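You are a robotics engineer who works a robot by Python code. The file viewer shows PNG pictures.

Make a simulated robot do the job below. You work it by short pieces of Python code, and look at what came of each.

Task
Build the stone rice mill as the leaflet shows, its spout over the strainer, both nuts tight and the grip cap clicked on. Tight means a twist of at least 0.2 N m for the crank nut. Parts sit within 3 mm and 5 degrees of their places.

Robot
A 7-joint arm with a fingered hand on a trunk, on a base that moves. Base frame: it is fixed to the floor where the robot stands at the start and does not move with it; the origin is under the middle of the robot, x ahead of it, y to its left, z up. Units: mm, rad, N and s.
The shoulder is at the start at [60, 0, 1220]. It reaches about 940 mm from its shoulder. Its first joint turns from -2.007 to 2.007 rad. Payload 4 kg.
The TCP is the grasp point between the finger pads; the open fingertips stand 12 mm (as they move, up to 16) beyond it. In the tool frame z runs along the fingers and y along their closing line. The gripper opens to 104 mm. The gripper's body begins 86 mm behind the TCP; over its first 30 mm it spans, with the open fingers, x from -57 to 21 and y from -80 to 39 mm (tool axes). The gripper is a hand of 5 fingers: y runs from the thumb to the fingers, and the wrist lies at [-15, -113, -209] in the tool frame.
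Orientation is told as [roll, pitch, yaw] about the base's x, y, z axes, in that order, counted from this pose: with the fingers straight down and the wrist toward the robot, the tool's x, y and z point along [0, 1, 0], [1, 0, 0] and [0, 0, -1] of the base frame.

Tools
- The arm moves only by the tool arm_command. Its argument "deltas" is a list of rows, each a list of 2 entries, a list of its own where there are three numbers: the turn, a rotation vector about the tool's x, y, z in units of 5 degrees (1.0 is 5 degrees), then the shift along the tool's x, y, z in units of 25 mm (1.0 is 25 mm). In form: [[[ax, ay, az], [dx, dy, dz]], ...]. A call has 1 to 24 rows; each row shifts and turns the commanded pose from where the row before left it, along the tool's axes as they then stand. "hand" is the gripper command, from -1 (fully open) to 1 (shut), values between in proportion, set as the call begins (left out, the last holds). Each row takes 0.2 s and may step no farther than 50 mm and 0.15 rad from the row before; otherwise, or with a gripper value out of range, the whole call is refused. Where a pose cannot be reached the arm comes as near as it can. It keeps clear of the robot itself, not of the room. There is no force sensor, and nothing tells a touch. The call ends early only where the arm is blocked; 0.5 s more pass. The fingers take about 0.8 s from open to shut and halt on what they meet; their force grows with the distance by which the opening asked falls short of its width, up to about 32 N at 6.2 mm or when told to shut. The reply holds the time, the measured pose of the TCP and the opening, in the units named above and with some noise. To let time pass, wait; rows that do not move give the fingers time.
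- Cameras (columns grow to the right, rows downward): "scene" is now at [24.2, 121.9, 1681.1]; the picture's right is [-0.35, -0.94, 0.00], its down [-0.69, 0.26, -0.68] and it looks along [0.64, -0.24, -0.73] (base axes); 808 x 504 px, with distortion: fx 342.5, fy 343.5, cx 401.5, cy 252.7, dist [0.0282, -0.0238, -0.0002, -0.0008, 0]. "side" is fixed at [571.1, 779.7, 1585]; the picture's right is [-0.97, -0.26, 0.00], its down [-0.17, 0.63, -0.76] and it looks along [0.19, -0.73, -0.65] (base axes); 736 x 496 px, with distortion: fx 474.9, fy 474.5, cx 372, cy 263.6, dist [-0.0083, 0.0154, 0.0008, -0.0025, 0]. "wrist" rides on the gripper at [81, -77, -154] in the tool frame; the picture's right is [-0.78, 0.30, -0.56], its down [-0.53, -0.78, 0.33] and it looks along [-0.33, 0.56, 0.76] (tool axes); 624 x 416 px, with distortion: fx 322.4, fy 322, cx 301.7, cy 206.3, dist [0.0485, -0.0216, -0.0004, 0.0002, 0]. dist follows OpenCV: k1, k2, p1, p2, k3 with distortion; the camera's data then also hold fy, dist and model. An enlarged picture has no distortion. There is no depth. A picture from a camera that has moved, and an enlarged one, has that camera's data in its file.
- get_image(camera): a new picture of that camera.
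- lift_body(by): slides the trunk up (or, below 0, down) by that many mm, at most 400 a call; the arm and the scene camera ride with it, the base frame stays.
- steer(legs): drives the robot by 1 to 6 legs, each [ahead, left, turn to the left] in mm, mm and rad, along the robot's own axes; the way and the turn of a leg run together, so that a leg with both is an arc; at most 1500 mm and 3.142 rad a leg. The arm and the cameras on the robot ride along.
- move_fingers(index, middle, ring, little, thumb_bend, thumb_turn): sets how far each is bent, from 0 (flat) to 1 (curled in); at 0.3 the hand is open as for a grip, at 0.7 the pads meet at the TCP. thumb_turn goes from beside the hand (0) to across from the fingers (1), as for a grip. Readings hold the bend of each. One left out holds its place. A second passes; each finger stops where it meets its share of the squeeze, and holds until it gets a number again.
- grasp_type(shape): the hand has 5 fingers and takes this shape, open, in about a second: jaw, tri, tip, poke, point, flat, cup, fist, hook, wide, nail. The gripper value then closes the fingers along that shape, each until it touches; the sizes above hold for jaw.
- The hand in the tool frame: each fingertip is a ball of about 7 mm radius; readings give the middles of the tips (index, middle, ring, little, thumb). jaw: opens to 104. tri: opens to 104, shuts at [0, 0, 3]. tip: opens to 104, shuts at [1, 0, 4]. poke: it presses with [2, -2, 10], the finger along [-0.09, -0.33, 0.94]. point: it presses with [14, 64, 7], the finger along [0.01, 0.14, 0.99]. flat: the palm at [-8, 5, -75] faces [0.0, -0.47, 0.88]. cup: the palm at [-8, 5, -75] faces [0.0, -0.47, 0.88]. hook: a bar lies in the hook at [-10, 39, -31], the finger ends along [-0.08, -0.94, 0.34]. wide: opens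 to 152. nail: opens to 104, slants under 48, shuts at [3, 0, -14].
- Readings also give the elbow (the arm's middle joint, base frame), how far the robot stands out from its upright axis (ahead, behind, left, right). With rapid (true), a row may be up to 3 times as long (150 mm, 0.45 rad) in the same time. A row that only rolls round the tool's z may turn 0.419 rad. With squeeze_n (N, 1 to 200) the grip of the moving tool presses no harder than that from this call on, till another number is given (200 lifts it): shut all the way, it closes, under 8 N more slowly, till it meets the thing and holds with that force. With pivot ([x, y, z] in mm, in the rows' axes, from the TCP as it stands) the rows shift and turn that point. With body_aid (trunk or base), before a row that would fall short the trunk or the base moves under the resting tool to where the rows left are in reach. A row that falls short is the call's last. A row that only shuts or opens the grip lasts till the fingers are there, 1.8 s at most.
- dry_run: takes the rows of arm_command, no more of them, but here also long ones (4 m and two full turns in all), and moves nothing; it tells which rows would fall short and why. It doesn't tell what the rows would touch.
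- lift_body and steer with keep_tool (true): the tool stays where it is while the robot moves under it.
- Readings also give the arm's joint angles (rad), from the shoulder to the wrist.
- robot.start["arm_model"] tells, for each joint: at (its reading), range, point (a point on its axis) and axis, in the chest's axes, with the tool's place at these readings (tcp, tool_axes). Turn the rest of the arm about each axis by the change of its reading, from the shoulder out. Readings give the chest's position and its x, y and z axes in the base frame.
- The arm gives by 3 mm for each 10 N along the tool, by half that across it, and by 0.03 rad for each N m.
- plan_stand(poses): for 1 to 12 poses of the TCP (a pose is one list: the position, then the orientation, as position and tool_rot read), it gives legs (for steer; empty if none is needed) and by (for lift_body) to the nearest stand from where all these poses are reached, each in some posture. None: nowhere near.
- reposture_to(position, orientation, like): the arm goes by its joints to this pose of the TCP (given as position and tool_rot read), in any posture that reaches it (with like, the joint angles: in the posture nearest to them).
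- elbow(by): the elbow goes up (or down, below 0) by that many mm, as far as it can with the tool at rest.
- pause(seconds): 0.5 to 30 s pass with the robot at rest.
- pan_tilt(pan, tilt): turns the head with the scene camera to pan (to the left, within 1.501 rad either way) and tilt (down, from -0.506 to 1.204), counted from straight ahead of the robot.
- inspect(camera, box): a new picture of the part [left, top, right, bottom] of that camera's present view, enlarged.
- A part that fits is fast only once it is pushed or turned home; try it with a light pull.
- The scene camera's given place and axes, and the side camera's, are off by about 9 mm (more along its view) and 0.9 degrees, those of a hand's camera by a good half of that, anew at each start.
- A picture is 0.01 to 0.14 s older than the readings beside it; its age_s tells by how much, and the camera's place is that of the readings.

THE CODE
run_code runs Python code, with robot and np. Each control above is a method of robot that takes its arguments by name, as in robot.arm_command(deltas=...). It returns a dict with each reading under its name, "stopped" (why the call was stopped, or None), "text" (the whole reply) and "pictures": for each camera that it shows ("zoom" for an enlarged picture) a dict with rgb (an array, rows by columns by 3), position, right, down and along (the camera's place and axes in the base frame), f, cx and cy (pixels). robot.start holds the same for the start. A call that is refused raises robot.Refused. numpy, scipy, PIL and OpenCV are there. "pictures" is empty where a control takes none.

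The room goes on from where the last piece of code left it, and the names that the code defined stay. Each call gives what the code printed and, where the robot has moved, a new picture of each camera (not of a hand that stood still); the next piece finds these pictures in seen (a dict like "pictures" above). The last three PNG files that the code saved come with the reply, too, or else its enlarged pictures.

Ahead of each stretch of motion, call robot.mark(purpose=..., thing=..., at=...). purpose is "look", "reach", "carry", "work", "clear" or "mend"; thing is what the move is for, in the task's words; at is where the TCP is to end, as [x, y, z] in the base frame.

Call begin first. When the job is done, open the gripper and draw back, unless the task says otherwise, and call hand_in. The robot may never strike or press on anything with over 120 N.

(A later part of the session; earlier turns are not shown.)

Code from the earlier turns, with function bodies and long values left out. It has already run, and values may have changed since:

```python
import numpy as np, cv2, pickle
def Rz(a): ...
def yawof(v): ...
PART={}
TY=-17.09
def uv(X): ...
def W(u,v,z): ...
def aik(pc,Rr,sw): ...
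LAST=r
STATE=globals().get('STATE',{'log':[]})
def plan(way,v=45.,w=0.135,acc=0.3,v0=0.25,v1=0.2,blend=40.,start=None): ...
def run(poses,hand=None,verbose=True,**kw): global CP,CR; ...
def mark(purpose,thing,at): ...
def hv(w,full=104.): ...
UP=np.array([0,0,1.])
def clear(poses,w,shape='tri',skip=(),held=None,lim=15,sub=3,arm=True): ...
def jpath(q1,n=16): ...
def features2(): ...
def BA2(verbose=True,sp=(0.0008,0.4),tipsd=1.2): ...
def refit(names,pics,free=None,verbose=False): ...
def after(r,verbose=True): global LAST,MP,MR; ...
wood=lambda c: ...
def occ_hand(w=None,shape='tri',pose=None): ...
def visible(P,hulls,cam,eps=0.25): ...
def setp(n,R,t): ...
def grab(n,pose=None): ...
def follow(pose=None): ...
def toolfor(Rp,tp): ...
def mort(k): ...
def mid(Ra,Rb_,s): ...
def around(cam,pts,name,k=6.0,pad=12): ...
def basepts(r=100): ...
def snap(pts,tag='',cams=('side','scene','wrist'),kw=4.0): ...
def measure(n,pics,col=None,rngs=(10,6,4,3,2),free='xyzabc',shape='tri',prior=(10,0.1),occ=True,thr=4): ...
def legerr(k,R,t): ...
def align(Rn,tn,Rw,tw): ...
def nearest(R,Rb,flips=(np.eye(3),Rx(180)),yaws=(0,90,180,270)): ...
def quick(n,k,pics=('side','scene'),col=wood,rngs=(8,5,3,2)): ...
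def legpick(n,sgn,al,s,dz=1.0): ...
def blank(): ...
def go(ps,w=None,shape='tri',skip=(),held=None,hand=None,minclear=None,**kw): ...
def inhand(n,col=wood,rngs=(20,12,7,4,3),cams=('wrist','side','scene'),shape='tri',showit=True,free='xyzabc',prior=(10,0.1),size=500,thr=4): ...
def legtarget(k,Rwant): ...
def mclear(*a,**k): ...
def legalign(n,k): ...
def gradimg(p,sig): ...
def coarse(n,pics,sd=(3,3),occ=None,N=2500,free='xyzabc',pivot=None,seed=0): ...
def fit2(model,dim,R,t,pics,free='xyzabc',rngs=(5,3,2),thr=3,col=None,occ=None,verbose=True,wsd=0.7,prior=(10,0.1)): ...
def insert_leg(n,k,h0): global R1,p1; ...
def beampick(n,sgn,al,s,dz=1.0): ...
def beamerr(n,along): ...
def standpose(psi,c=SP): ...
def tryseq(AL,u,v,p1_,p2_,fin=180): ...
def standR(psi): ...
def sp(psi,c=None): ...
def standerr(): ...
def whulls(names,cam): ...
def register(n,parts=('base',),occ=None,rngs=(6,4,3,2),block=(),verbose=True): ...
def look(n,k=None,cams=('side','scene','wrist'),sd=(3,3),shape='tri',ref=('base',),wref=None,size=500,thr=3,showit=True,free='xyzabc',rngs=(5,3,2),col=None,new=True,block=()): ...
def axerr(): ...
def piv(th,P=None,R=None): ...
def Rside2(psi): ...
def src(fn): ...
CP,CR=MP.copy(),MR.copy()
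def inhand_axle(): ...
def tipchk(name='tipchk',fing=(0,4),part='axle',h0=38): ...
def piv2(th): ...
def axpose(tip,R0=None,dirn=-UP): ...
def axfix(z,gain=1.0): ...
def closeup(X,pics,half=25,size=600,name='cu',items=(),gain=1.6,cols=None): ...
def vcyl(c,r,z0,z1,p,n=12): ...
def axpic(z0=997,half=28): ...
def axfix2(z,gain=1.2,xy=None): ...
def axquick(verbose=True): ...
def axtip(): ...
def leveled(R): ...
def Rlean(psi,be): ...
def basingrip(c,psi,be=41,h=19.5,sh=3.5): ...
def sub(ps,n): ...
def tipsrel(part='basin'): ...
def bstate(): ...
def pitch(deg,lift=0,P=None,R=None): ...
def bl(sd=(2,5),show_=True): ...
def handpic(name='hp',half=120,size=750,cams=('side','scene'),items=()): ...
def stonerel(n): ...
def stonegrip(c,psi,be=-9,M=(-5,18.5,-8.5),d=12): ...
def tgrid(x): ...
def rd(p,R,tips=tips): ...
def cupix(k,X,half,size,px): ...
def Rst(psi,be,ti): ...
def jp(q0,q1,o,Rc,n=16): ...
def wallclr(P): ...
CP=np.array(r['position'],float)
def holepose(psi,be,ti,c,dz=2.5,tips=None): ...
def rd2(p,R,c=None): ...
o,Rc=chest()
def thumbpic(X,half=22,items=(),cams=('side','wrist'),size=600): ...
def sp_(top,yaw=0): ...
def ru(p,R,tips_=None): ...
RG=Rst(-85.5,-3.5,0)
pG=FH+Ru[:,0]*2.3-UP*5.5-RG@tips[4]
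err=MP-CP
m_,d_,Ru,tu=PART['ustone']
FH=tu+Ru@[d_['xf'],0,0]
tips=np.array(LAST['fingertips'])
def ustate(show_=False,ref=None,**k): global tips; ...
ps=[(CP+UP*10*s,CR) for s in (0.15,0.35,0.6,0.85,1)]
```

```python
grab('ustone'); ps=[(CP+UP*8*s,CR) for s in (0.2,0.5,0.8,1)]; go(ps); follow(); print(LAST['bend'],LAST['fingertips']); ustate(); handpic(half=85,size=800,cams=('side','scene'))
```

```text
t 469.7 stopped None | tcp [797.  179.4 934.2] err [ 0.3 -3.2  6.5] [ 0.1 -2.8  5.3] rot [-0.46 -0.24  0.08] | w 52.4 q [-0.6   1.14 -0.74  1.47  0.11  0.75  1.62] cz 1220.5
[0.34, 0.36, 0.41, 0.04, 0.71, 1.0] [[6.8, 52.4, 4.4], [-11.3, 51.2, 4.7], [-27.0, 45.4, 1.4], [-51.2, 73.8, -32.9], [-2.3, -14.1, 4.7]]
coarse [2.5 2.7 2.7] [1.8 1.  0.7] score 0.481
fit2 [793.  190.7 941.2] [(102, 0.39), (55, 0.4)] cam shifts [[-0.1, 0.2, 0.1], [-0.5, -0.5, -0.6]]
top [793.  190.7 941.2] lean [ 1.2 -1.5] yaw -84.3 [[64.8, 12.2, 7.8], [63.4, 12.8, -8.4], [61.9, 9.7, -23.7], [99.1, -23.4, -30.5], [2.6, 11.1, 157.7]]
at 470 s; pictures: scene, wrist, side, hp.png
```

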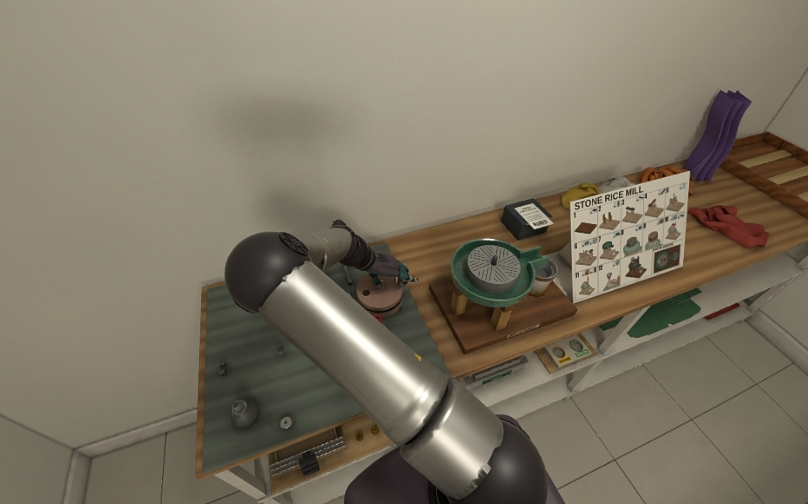

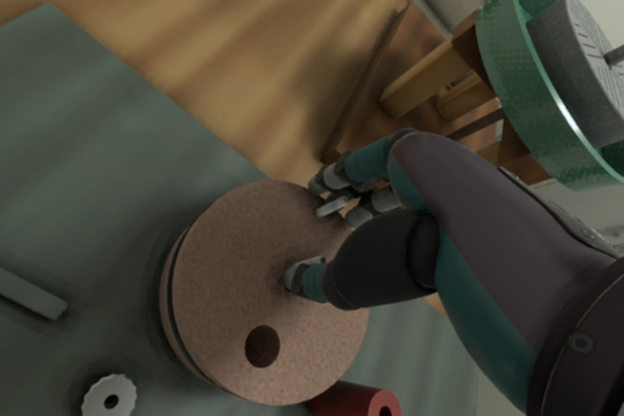

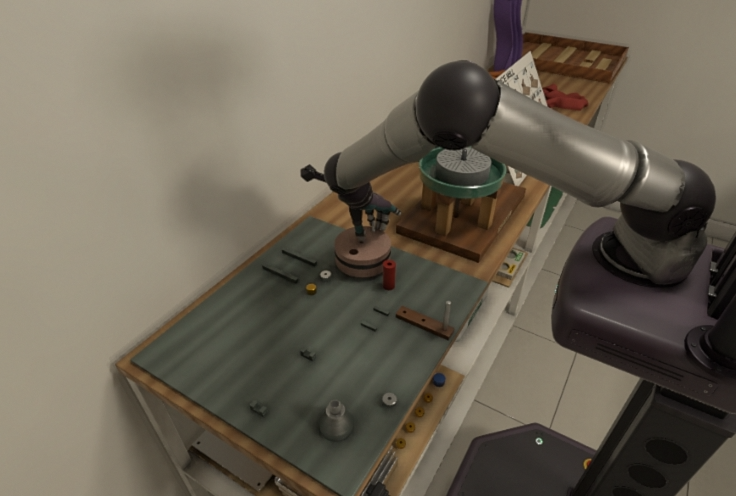

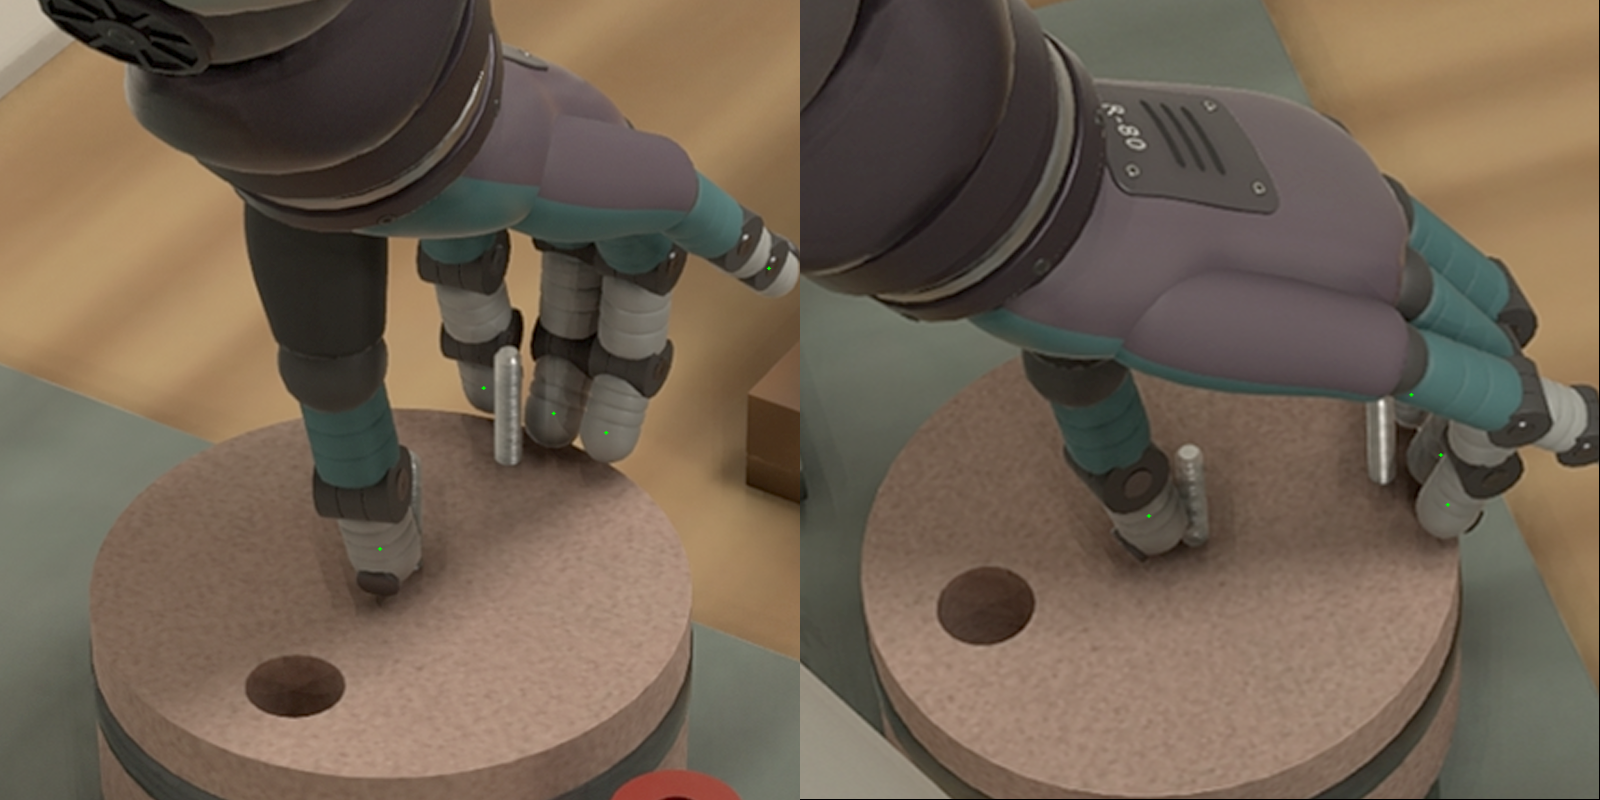

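```python
STATE['held']=None; setp('ustone',Rz(TY-87),W(790,194,919.7))
RG=Rst(-85,-1,0); ph=W(790,234,919.7+78)-RG@np.array([0.5,-37,-7])
ps=plan([(CP+UP*35,CR,15),(ph,RG)],v=25); mark('mend','upper stone',ph); go(ps)
after(robot.grasp_type(shape='nail'))
run([(CP+UP*s,CR) for s in (1,2,3,4)],hand=hv(56,102)); print(LAST['bend'],LAST['fingertips'])
R_,t_=look('ustone',sd=(4,2),ref=None,shape='nail',free='xyzc',cams=('side','wrist')); print(uv(t_),yawof(R_)-TY)
```

```text
t 471.2 stopped None | tcp [795.1 196.7 988.6] err [ 2.4 -0.5 -1.5] [ 0.7  0.1 -1.9] rot [ 0.11 -0.06  0.26] | w 46.8 q [-0.69  1.04 -0.8   1.49  0.07  0.85  1.63] cz 1220.2
t 472.1 stopped None | tcp [792.8 197.  988.6] err [ 0.  -0.2 -1.4] [-0.5 -0.5 -1.8] rot [0.15 0.04 0.15] | w 91.8 q [-0.69  1.04 -0.81  1.49  0.07  0.85  1.63] cz 1220.2
t 473.8 stopped None | tcp [791.5 198.4 994.8] err [-1.3  1.2  0.7] [-1.2  1.3 -0.3] rot [0.11 0.12 0.17] | w 57.4 q [-0.69  1.03 -0.81  1.5   0.06  0.85  1.62] cz 1220.2
[0.53, 0.93, 0.95, 0.96, 0.38, 1.0] [[0.3, 34.5, -7.3], [-9.5, -4.0, -46.4], [-25.3, -7.2, -54.4], [-35.5, -7.8, -62.3], [1.2, -36.1, -7.7]]
coarse [ 2.1 -1.2  0.9] [ 0.   0.  -0.8] score 1.067
fit2 [791.8 192.6 920.5] [(195, 0.22), (175, 0.35)] cam shifts [[1.3, -1.9, -1.7], [-0.5, -0.6, -1.0]]
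[791.82 192.6  920.53] [-87.68   2.32  17.09]
at 474 s; pictures: scene, wrist, side, c619492.png
```

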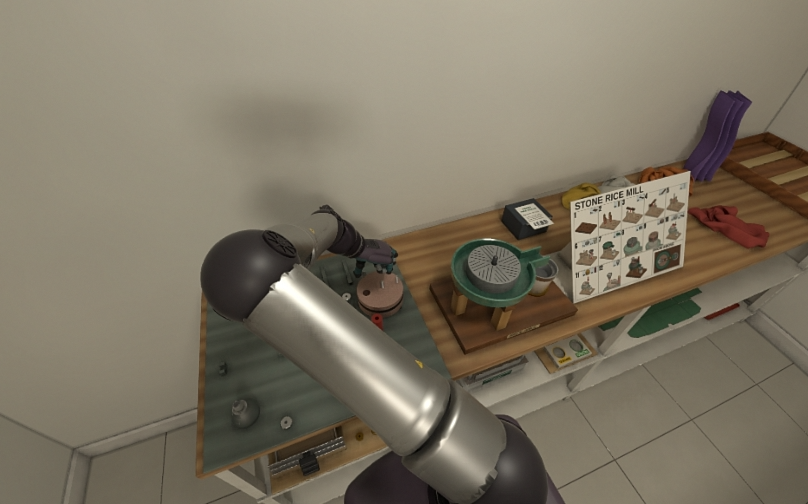

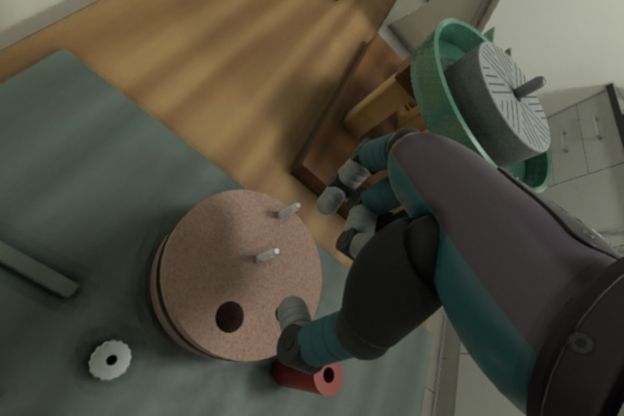

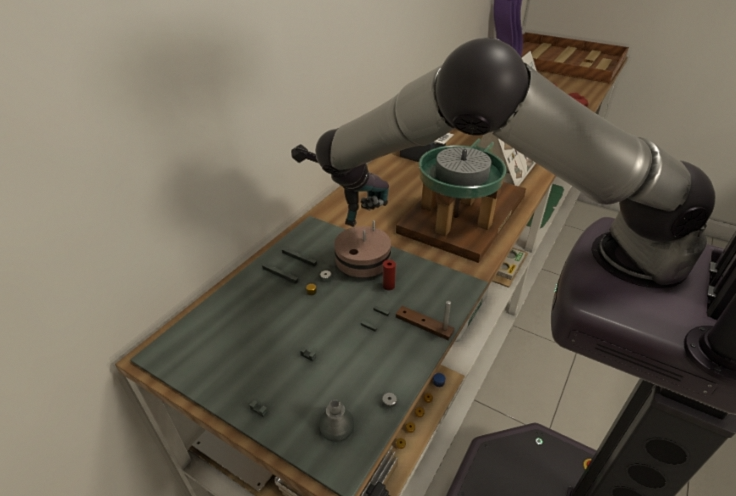

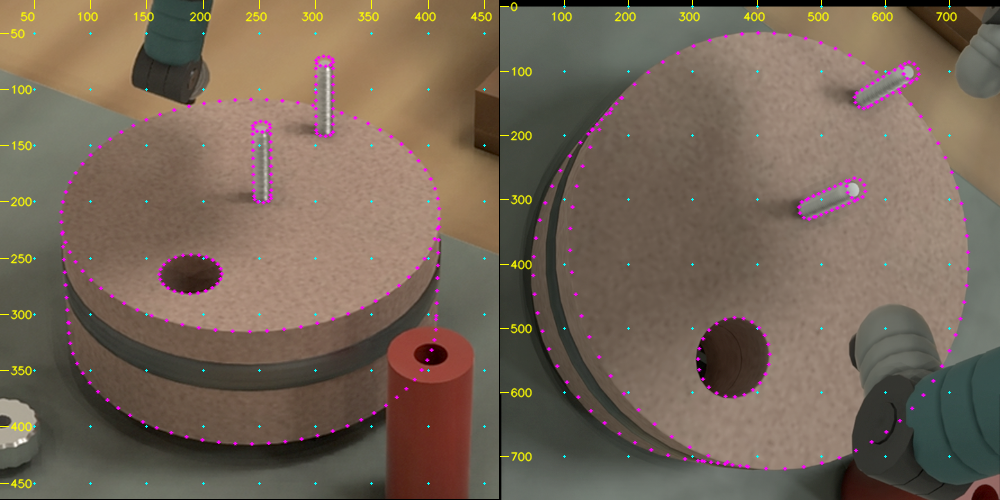

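```python
m_,d_,Ru,tu=PART['ustone']; tu=tu.copy(); tu[2]=920; setp('ustone',Ru,tu); FH=tu+Ru@[d_['xf'],0,0]
mark('reach','upper stone',CP)
after(robot.move_fingers(index=0.17,middle=0.2,ring=0.2,little=0.05))
tp=np.array([[8.8,77.5,-7.8],[-10.8,76.5,1],[-29,73.5,-4],[-51,74,-33],LAST['fingertips'][4]])
RG=Rst(-81.5,-1.5,0); pG=FH+Ru[:,0]*2.8-UP*4.5-RG@tp[4]; print(ru(pG,RG,tp)); err=(MP-CP)*0.5
ph=pG+UP*62-err; ps=[(CP+(ph-CP)*s,mid(CR,RG,s)) for s in np.linspace(0,1,13)[1:]]; go(ps); print(LAST['bend'],LAST['fingertips'])
assert LAST['fingertips'][1][1]>72 and LAST['fingertips'][2][1]>68
err=MP-CP; ps=plan([(pG+UP*16-err,RG)],v=16); go(ps); tips=np.array(LAST['fingertips'])
R_,t_=look('ustone',sd=(2,2),ref=None,shape='wide',free='xyzc',cams=('side','wrist'),showit=False); m_,d_,Ru,tu=PART['ustone']; FH=tu+Ru@[d_['xf'],0,0]
print(uv(tu),ru(MP,MR),Ru.T@(tips[4]@MR.T+MP-FH),LAST['bend']); thumbpic(FH+UP*5,items=['ustone'],half=28)
```

```text
t 475.3 stopped None | tcp [791.5 198.4 994.7] err [-1.2  1.2  0.6] [-1.2  1.3 -0.4] rot [0.12 0.11 0.17] | w 82.5 q [-0.69  1.03 -0.81  1.5   0.06  0.85  1.62] cz 1220.2
[[79.3, 7.3, 15.6], [77.3, 16.1, 1.3], [78.2, 11.0, -12.3], [88.8, -18.0, -25.7], [36.9, 4.5, -180.0]]
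t 478.2 stopped None | tcp [796.7 191.4 968.9] err [ 0.1 -0.6  0.3] [ 0.2 -0.4  1.1] rot [-0.27  0.22 -0.27] | w 97.6 q [-0.67  1.07 -0.78  1.5   0.07  0.78  1.59] cz 1220.2
[0.18, 0.2, 0.2, 0.07, 0.21, 1.0] [[7.8, 75.2, -5.0], [-10.6, 76.0, -0.4], [-29.2, 73.5, -4.8], [-51.4, 72.5, -32.5], [-0.2, -37.5, -7.6]]
t 479.7 stopped None | tcp [793.2 190.6 923.4] err [-2.7 -2.7  0.7] [-0.7 -0.9  0.9] rot [-0.25  0.28 -0.16] | w 97.5 q [-0.65  1.17 -0.75  1.48  0.09  0.72  1.63] cz 1220.2
coarse [ 0.6 -0.9 -0.4] [0.  0.  0.3] score 0.88
fit2 [792.  192.2 920.1] [(161, 0.21), (114, 0.37)] cam shifts [[1.6, -2.5, -2.4], [0.8, 0.7, 1.7]]
[791.97 192.2  920.09] [[77.6, -6.5, 12.3], [78.4, -2.0, -1.3], [80.5, -6.6, -14.7], [90.3, -33.6, -27.8], [35.5, -11.7, -175.6]] [ 4.28 -2.74 11.7 ] [0.18, 0.2, 0.2, 0.05, 0.17, 1.0]
at 480 s; pictures: scene, wrist, side, tp.png
```

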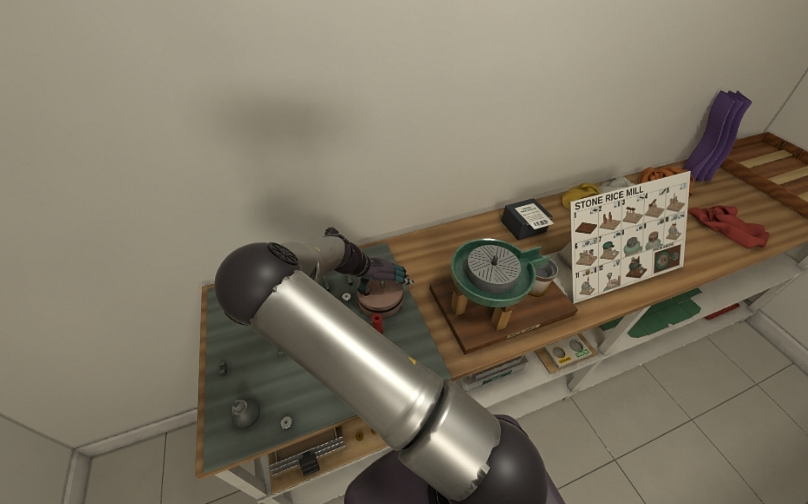

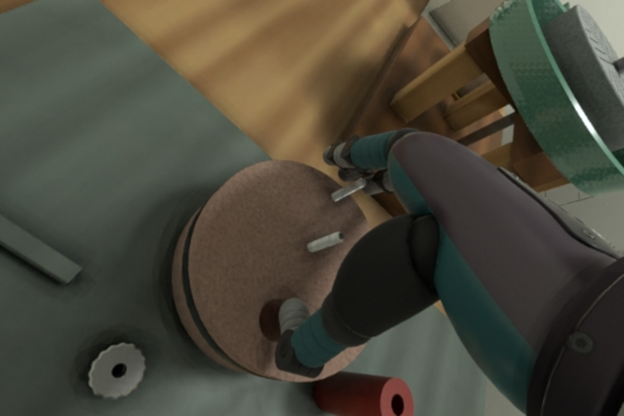

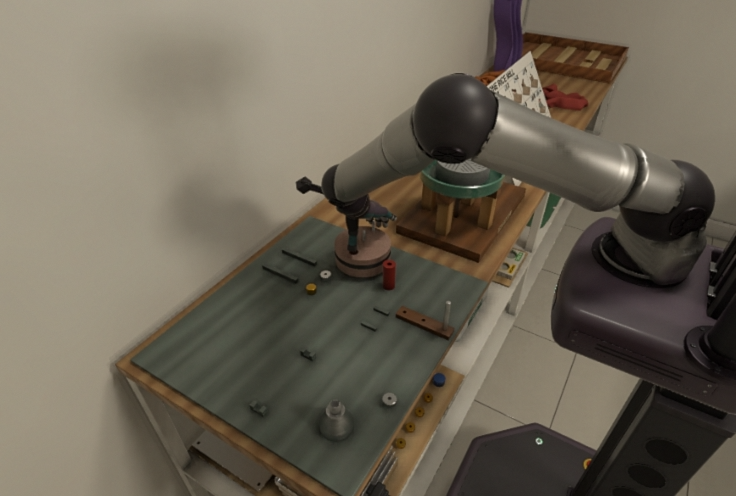

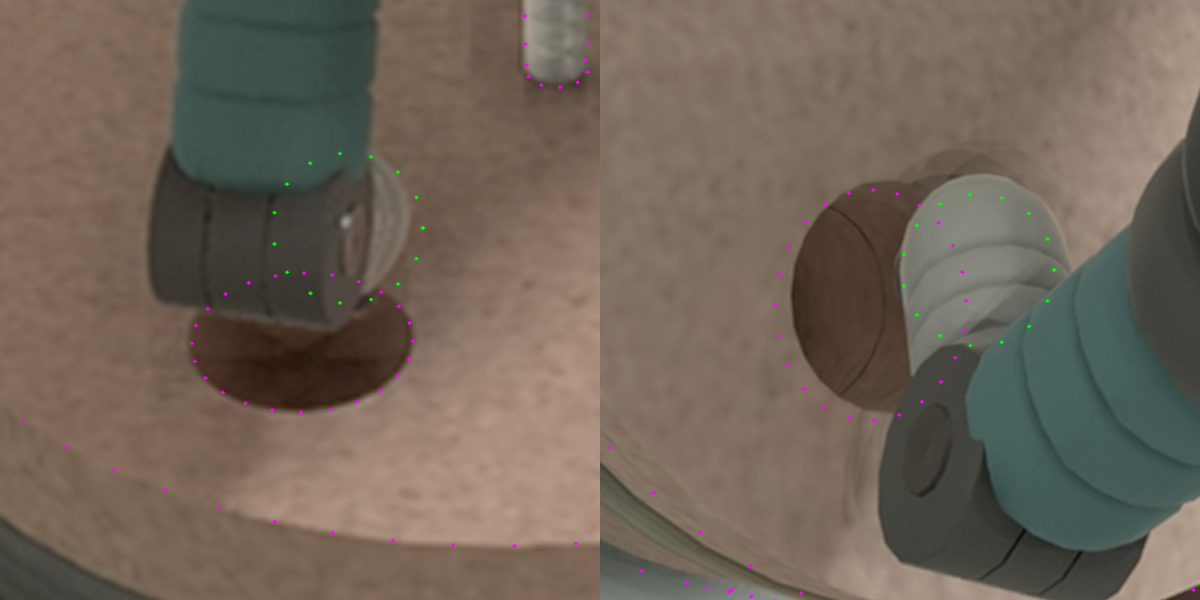

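```python
ps=plan([(CP+W(1.5,0.6,-5),CR,3),(CP+W(1.5,0.6,-18),CR)],v=8); mark('reach','upper stone',ps[-1][0]); go(ps); tips=np.array(LAST['fingertips']); print(ru(MP,MR))
after(robot.move_fingers(index=0.4,middle=0.4,ring=0.43)); tips=np.array(LAST['fingertips']); print(LAST['bend'],tips.tolist())
ustate(); handpic(half=85,size=800,cams=('side','scene'))
```

```text
t 481.1 stopped None | tcp [798.7 192.2 908.2] err [ 1.2 -1.7  3.6] [ 1.4 -1.5  5.4] rot [ 0.27  0.05 -0.26] | w 101.1 q [-0.63  1.2  -0.73  1.46  0.1   0.71  1.63] cz 1220.4
[[80.4, 6.3, 17.0], [77.1, 13.8, 2.7], [77.9, 9.3, -11.1], [87.0, -18.6, -25.3], [36.1, 1.1, 177.0]]
t 482.3 stopped None | tcp [798.6 185.3 909.6] err [ 1.2 -8.6  5. ] [-0.1 -8.2  4.3] rot [-0.8   0.08 -0.3 ] | w 87.9 q [-0.64  1.21 -0.74  1.46  0.09  0.7   1.64] cz 1220.1
[0.33, 0.31, 0.35, 0.04, 0.38, 0.98] [[6.4, 57.3, 1.7], [-12.1, 57.2, 5.9], [-29.3, 53.2, 1.4], [-51.4, 72.6, -32.7], [1.4, -46.1, -7.2]]
coarse [ 0.3  4.1 -1.1] [ 0.1 -0.3 -1.3] score 0.903
fit2 [792.3 195.9 918.8] [(164, 0.32), (142, 0.33)] cam shifts [[2.4, -3.6, -3.3], [-0.9, -0.7, -1.3]]
top [792.3 195.9 918.8] lean [-0.   0.2] yaw -89.2 [[69.6, 11.8, 16.7], [68.9, 16.0, 1.3], [69.1, 11.3, -13.4], [96.5, -22.5, -21.4], [35.1, 1.3, 177.2]]
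at 482 s; pictures: scene, wrist, side, hp.png
```

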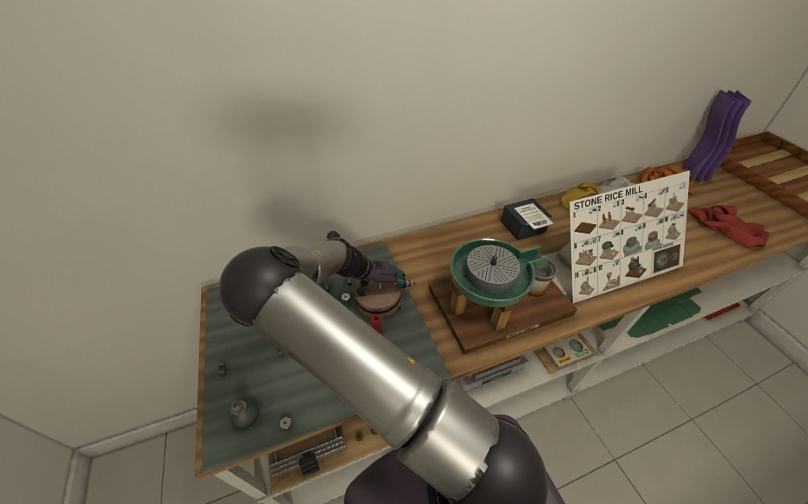

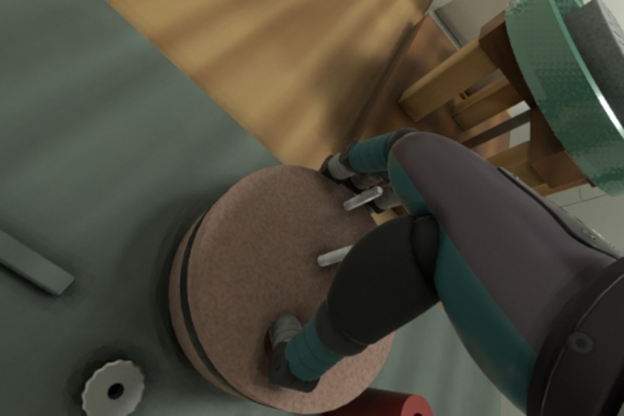

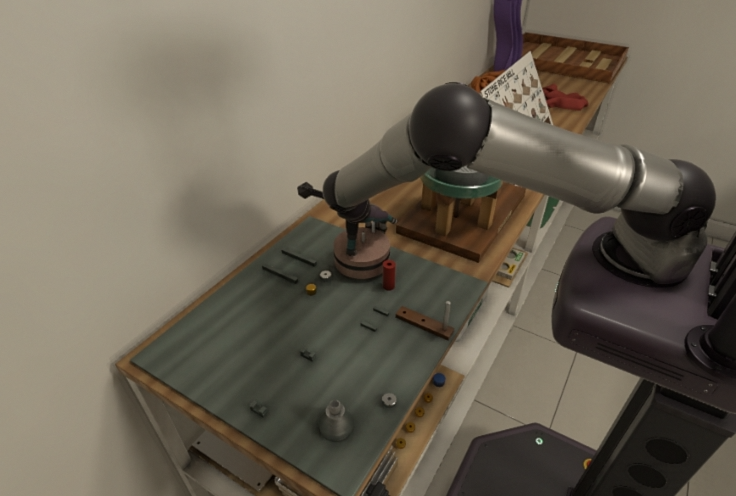

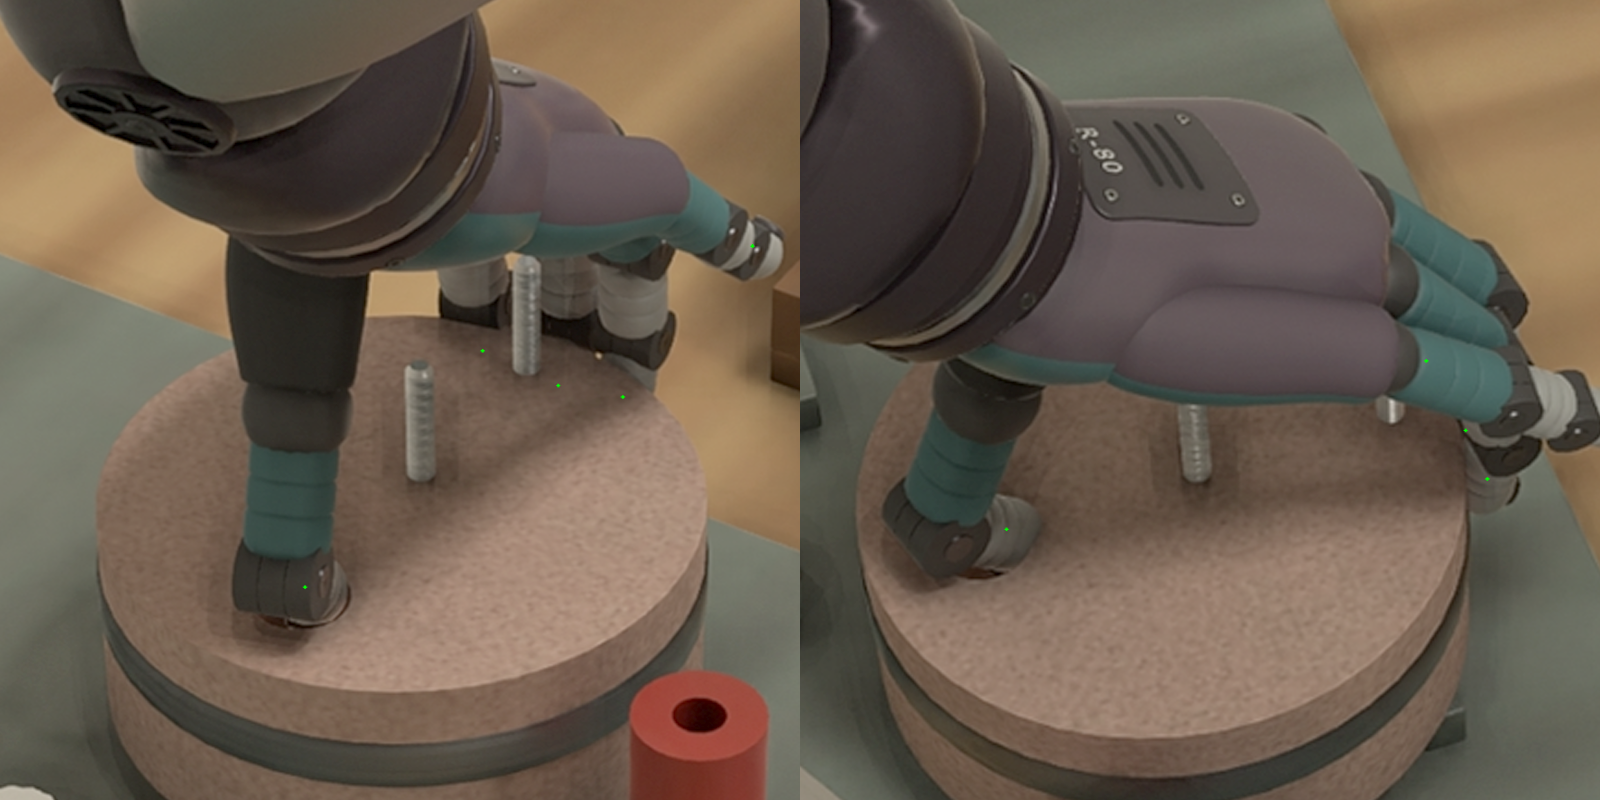

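```python
after(robot.move_fingers(index=0.47,middle=0.47,ring=0.5)); tips=np.array(LAST['fingertips']); print(LAST['bend'],tips.tolist())
F0=tips[1]@CR.T+CP; Rn=Rst(-81.5,0.5,0); D=Rn@CR.T; pn=F0+D@(CP-F0)+W(0,-12,0)
ps=[(CP+(pn-CP)*s,mid(CR,Rn,s)) for s in (0.15,0.35,0.6,0.85,1,1)]; go(ps); print(LAST['bend'],LAST['fingertips']); ustate(); handpic(half=85,size=800,cams=('side','scene'))
```

```text
t 483.2 stopped None | tcp [795.4 186.5 909.2] err [-2.  -7.3  4.6] [ 0.6 -6.   4.6] rot [-0.52  0.17 -0.4 ] | w 87.3 q [-0.63  1.21 -0.74  1.46  0.1   0.7   1.64] cz 1220.0
[0.34, 0.31, 0.34, 0.04, 0.38, 0.98] [[6.7, 56.6, 1.0], [-12.7, 58.1, 3.8], [-28.9, 54.0, -0.1], [-50.7, 73.4, -33.0], [1.0, -45.0, -7.0]]
t 484.9 stopped None | tcp [798.8 183.4 907.7] err [1.4 1.4 5.1] [0.3 2.6 5.3] rot [ 0.24 -0.11 -0.09] | w 86.3 q [-0.64  1.22 -0.75  1.46  0.09  0.69  1.65] cz 1221.3
[0.35, 0.32, 0.36, 0.03, 0.18, 0.97] [[6.1, 54.0, 2.2], [-12.2, 56.5, 4.0], [-30.0, 50.7, 0.4], [-52.4, 74.2, -33.0], [2.2, -46.5, -6.8]]
coarse [0.1 0.3 0.5] [ 0.1 -0.2 -0. ] score 0.89
fit2 [792.1 195.9 919.2] [(161, 0.26), (133, 0.32)] cam shifts [[2.1, -3.2, -3.0], [-0.7, -0.6, -1.0]]
top [792.1 195.9 919.2] lean [-0.1  0.1] yaw -89.2 [[68.2, 13.6, 16.8], [70.2, 15.5, 1.6], [68.7, 11.9, -13.9], [99.5, -21.5, -21.0], [34.0, 4.9, 175.7]]
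at 485 s; pictures: scene, wrist, side, hp.png
```

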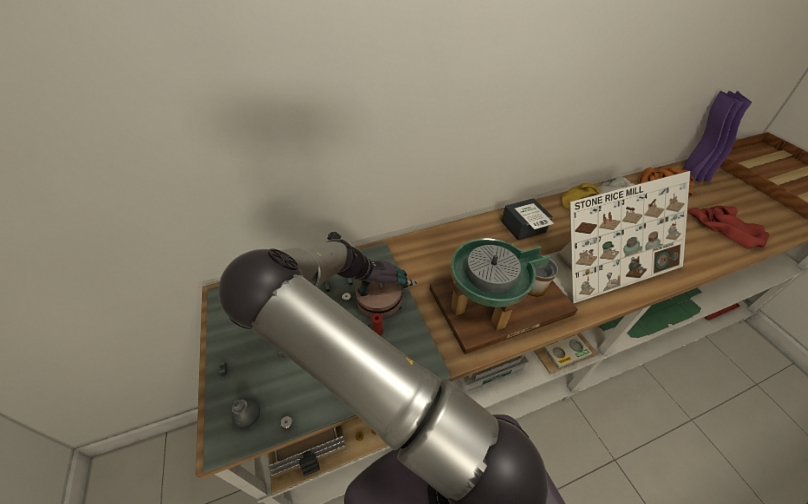

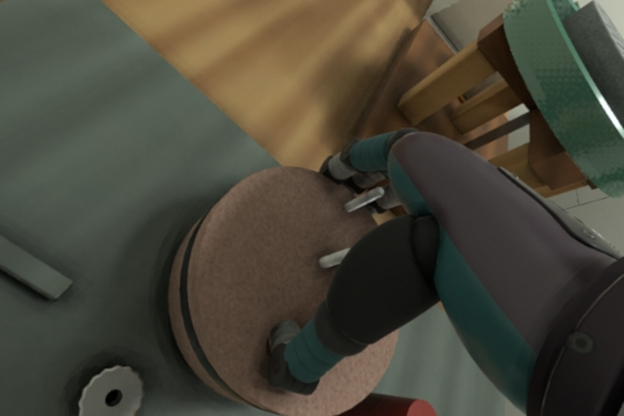

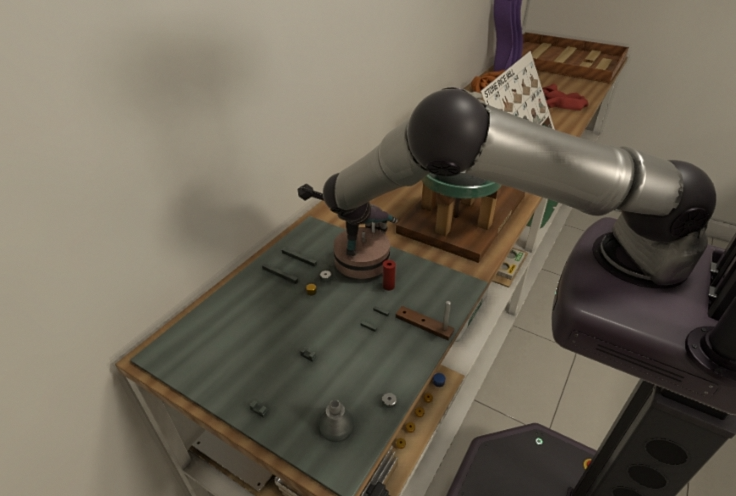

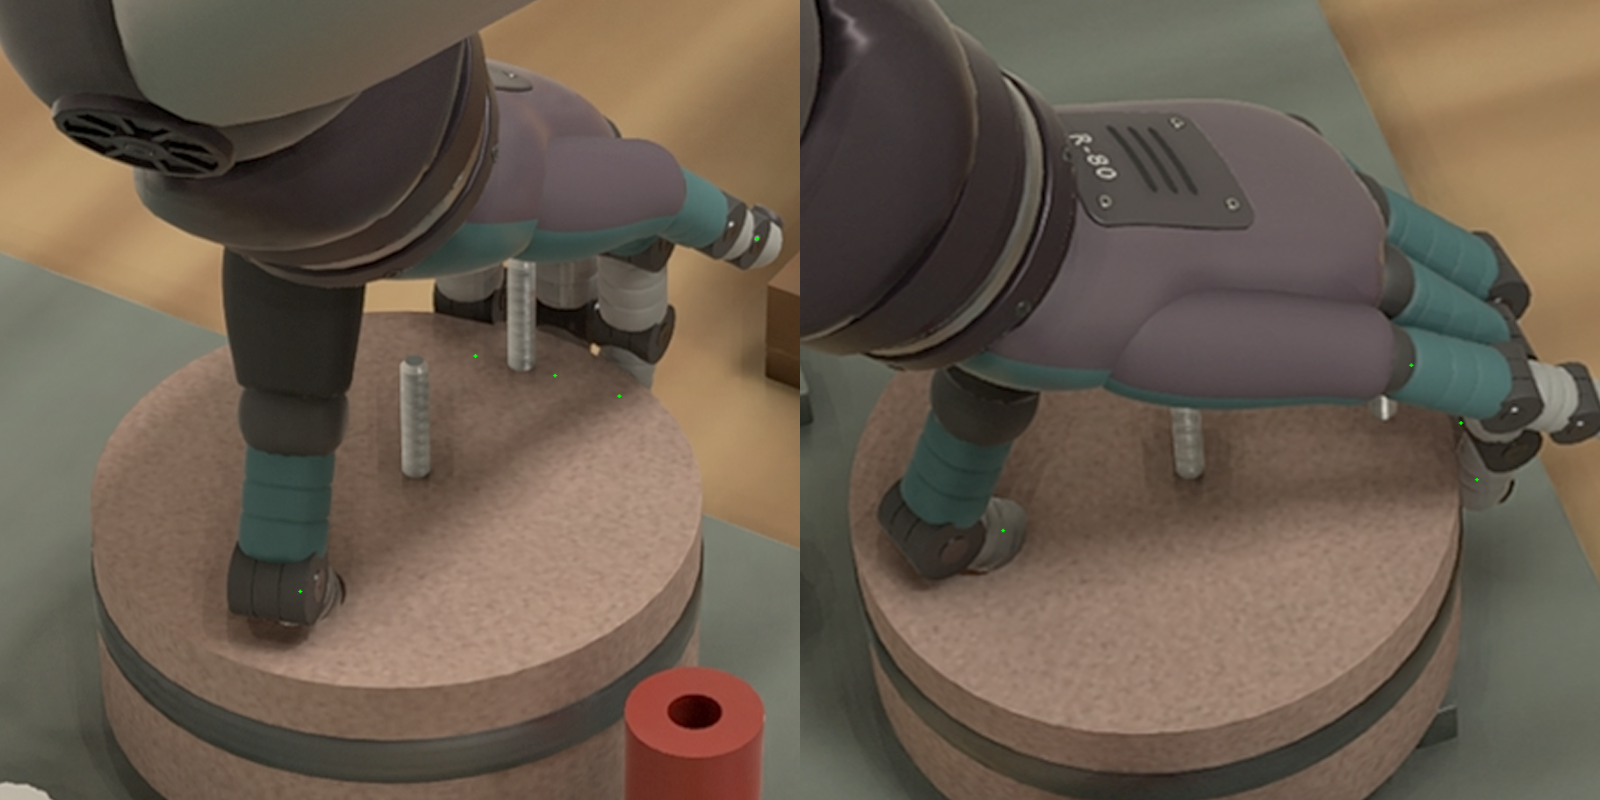

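```python
grab('ustone'); mark('carry','upper stone',CP+UP*17)
ps=[(CP+(UP*17+W(0,0.5,0))*s,CR) for s in (0.1,0.22,0.36,0.5,0.64,0.78,0.9,1)]; go(ps); follow(); print(LAST['bend'],LAST['fingertips']); ustate(); handpic(half=85,size=800,cams=('side','scene'))
```

```text
t 487.2 stopped None | tcp [799.3 180.2 919.7] err [ 1.9 -2.3  0.1] [ 0.7 -0.1 -1. ] rot [ 0.23  0.05 -0.18] | w 84.7 q [-0.65  1.19 -0.76  1.48  0.08  0.7   1.64] cz 1222.6
[0.36, 0.34, 0.38, 0.03, 0.38, 0.97] [[7.3, 52.8, 2.3], [-11.3, 53.3, 3.7], [-30.5, 49.1, 0.2], [-52.4, 74.2, -33.0], [2.4, -46.6, -6.5]]
coarse [ -0.5   2.7 -11.9] [-0.7 -0.4 -0.6] score 0.944
fit2 [791.7 194.9 919.1] [(172, 0.26), (141, 0.28)] cam shifts [[2.7, -4.0, -3.8], [-0.8, -0.7, -0.9]]
top [791.7 194.9 919.1] lean [-0.   0.9] yaw -89.6 [[69.6, 2.6, 18.3], [69.2, 4.0, 2.9], [69.5, 0.5, -13.4], [101.8, -32.4, -19.7], [31.8, -7.3, 173.8]]
at 487 s; pictures: scene, wrist, side, hp.png
```

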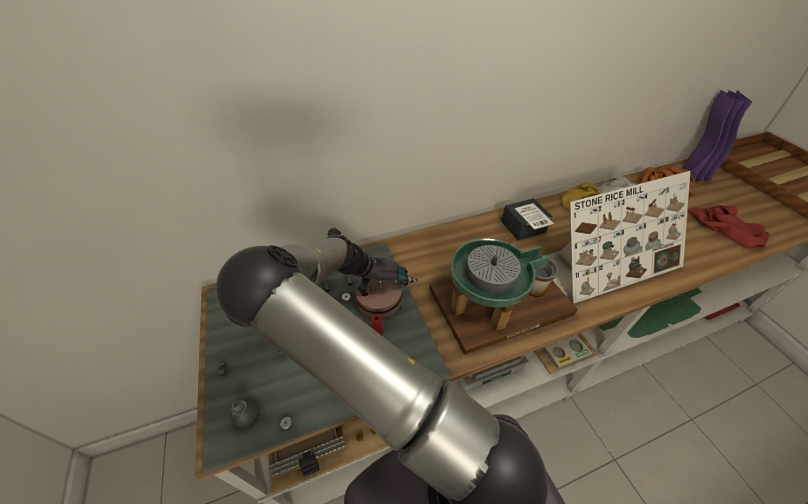

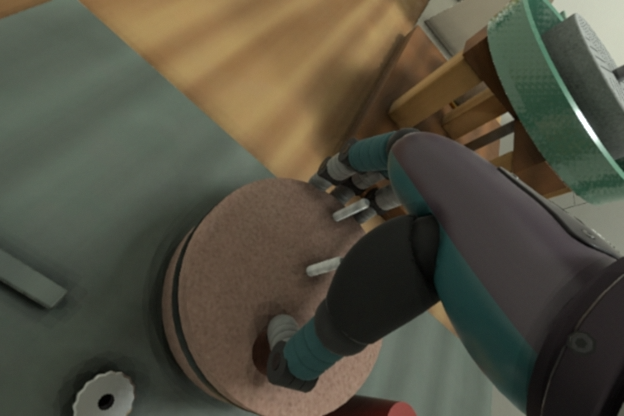

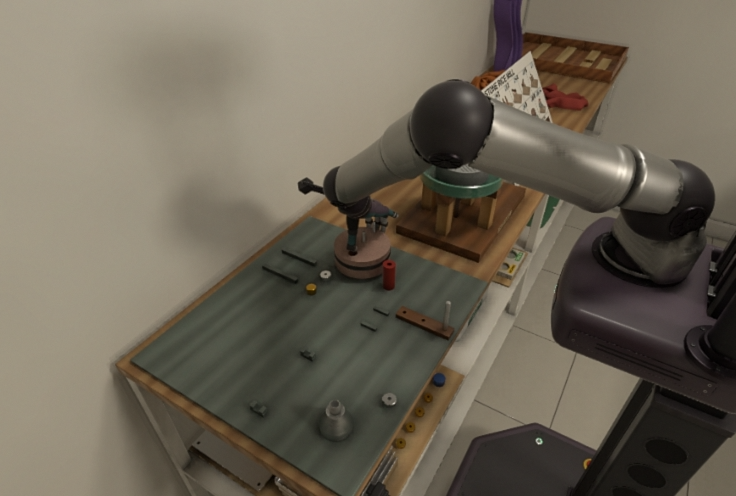

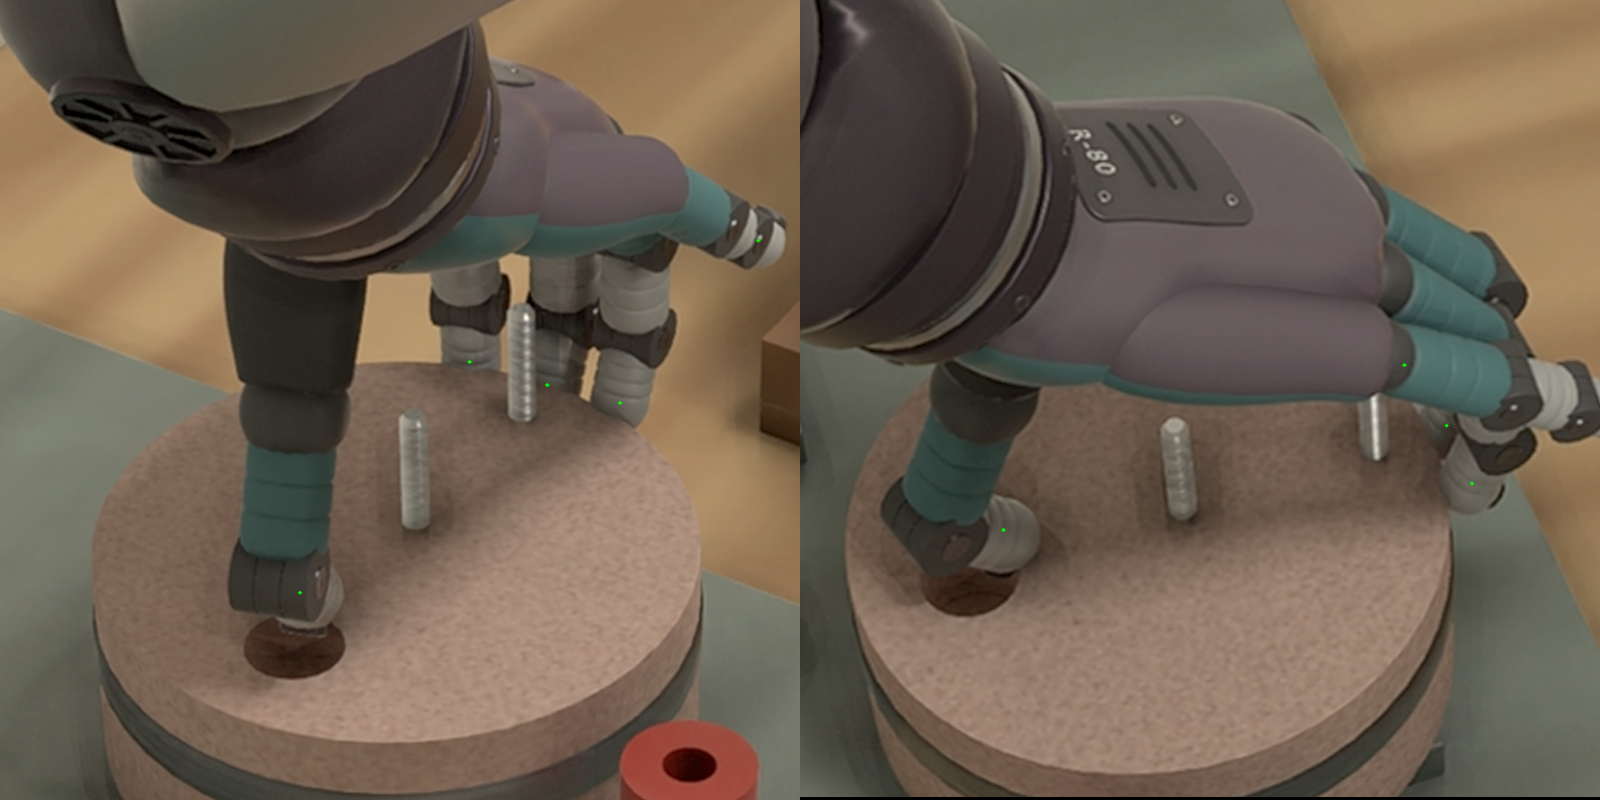

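```python
STATE['held']=None; m_,d_,Ru,tu=PART['ustone']; Ru=Rz(TY-89.6); tu=W(791.7,195,920); setp('ustone',Ru,tu); FH=tu+Ru@[d_['xf'],0,0]
FP=[(7,[90,77.5,71,65,58.7,48,30],[-17,-7.8,-2.7,-0.5,2.5,3,3]),(-11.5,[90,81.7,76,58.4,46,30],[-6,-1,0.5,4,4,4]),(-29.5,[86,77.6,70.5,58.7,45,25],[-13,-6.5,-3.5,0,0,0]),(-45,[78,73.8,67,57,45,25],[-37.7,-33,-25.6,-19.4,-17,-14])]
def closed(p,R,r0=69.0):
    out=[]
    for x,Y,Z in FP:
        ys=np.linspace(Y[0],Y[-1],200); T=np.c_[np.full(200,x),ys,np.interp(-ys,-np.array(Y),Z)]; L=(T@R.T+p-tu)@Ru; k=np.argmin(abs(np.hypot(L[:,0],L[:,1])-r0))
        out.append([ys[k],-L[k,2],np.degrees(np.arctan2(L[k,1],L[k,0]))])
    return np.array(out).round(1)
for psi,be,ti in((-78,0,-18),(-78,-2,-18),(-78,-1,-24),(-77,0,-28)):
    R=Rst(psi,be,ti); p=FH+Ru[:,0]*5.5-UP*7-R@np.array([2,-51,-2.5]); c=closed(p,R); print(psi,be,ti,c.tolist(),c[:,1].mean()-7,c[:,2].mean().round(1))
    s=aik(Rc.T@(p-o),Rc.T@R,0); print('   ',s[0].round(2)); clear([(p,R)],95,'jaw',skip=('ustone',),lim=25)
```

```text
-78 0 -18 [[50.2, 10.6, 22.7], [51.4, 17.4, 8.3], [47.7, 19.1, -7.3], [37.3, 8.8, -25.9]] 6.975000000000001 -0.5
    [-0.13  0.97  0.    1.72 -1.45  0.63  2.91]
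clear: all > 25 of 1
-78 -2 -18 [[50.5, 14.1, 22.7], [51.7, 20.9, 8.3], [48.3, 22.6, -7.3], [37.5, 11.9, -25.8]] 10.375 -0.5
    [-0.12  0.96  0.    1.72 -1.43  0.59  2.89]
clear: all > 25 of 1
-78 -1 -24 [[50.2, 11.7, 23.0], [51.7, 20.2, 9.3], [48.6, 23.8, -6.0], [37.8, 15.4, -25.4]] 10.775000000000002 0.2
    [-0.12  0.97  0.    1.78 -1.68  0.6  -3.09]
clear: all > 25 of 1
-77 0 -28 [[49.9, 9.4, 24.7], [51.4, 19.1, 11.4], [48.6, 24.0, -3.6], [38.3, 17.1, -23.2]] 10.399999999999999 2.3
    [-0.12  0.98  0.    1.82 -1.86  0.63 -2.89]
clear: all > 25 of 1
at 487 s; pictures: none, as the robot has not moved
```

```python
mark('mend','upper stone',CP)
after(robot.move_fingers(index=0.24,middle=0.24,ring=0.26))
RG=Rst(-78,-2,-20); ph=FH+UP*82-RG@np.array([0,-41,-3.5])
ps=plan([(CP+UP*30,CR,15),(ph,RG)],v=25); mark('mend','upper stone',ph); go(ps)
after(robot.grasp_type(shape='nail'))
run([(CP-UP*s,CR) for s in (0.5,1,1.5,2)],hand=hv(63.5,102)); print(LAST['bend'],LAST['fingertips'])
after(robot.move_fingers(index=0.2,middle=0.22,ring=0.23,little=0.27))
R_,t_=look('ustone',sd=(3,2),ref=None,shape='nail',free='xyzc',cams=('side','wrist'),showit=False); print(uv(t_),yawof(R_)-TY); print(LAST['bend'],LAST['fingertips']); handpic(half=85,size=700,cams=('side','scene'))
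```

```text
t 488.1 stopped None | tcp [798.2 182.2 920.1] err [ 0.7 -0.3  0.5] [-0.8  0.7  1.4] rot [-0.04  0.06 -0.18] | w 100.8 q [-0.65  1.19 -0.77  1.48  0.08  0.71  1.64] cz 1220.9
t 489.9 stopped None | tcp [799.7 191.8 998.9] err [-1.4 -3.2  1.6] [-1.7 -2.5  2.6] rot [-0.24  0.03  0.14] | w 99.4 q [-0.8   0.97 -0.87  1.8   0.11  0.32  1.69] cz 1220.9
t 490.8 stopped None | tcp [799.6 191.8 998.8] err [-1.5 -3.2  1.5] [-1.8 -2.5  2.5] rot [-0.26  0.05  0.12] | w 90.6 q [-0.8   0.97 -0.87  1.8   0.11  0.32  1.7 ] cz 1220.9
t 493.3 stopped None | tcp [801.7 192.  993.6] err [ 0.6 -3.  -1.7] [ 0.4 -1.5 -0.2] rot [-0.15 -0.05  0.15] | w 64.8 q [-0.79  0.98 -0.86  1.79  0.11  0.32  1.7 ] cz 1220.9
[0.47, 0.93, 0.95, 0.96, 0.4, 1.0] [[0.0, 39.1, -1.9], [-9.3, -4.6, -46.8], [-25.1, -7.3, -54.6], [-36.2, -7.2, -61.5], [0.0, -39.6, -1.5]]
t 494.8 stopped None | tcp [801.3 192.3 993.2] err [ 0.3 -2.7 -2.1] [ 0.  -1.1 -0.6] rot [-0.16 -0.05  0.16] | w 89.8 q [-0.79  0.98 -0.86  1.79  0.12  0.32  1.7 ] cz 1220.9
coarse [ 0.2 -0.4 -1.2] [0.  0.  0.1] score 1.099
fit2 [791.7 194.2 918.7] [(193, 0.2), (144, 0.3)] cam shifts [[2.9, -4.3, -4.0], [-0.3, -0.3, -0.8]]
[791.74 194.23 918.68] [-89.46   0.54  17.09]
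[0.27, 0.69, 0.73, 0.75, 0.39, 1.0] [[7.8, 64.4, -1.3], [-10.5, 23.0, -12.2], [-27.0, 14.0, -18.7], [-38.3, 10.0, -31.7], [0.0, -39.6, -1.5]]
at 495 s; pictures: scene, wrist, side, hp.png
```

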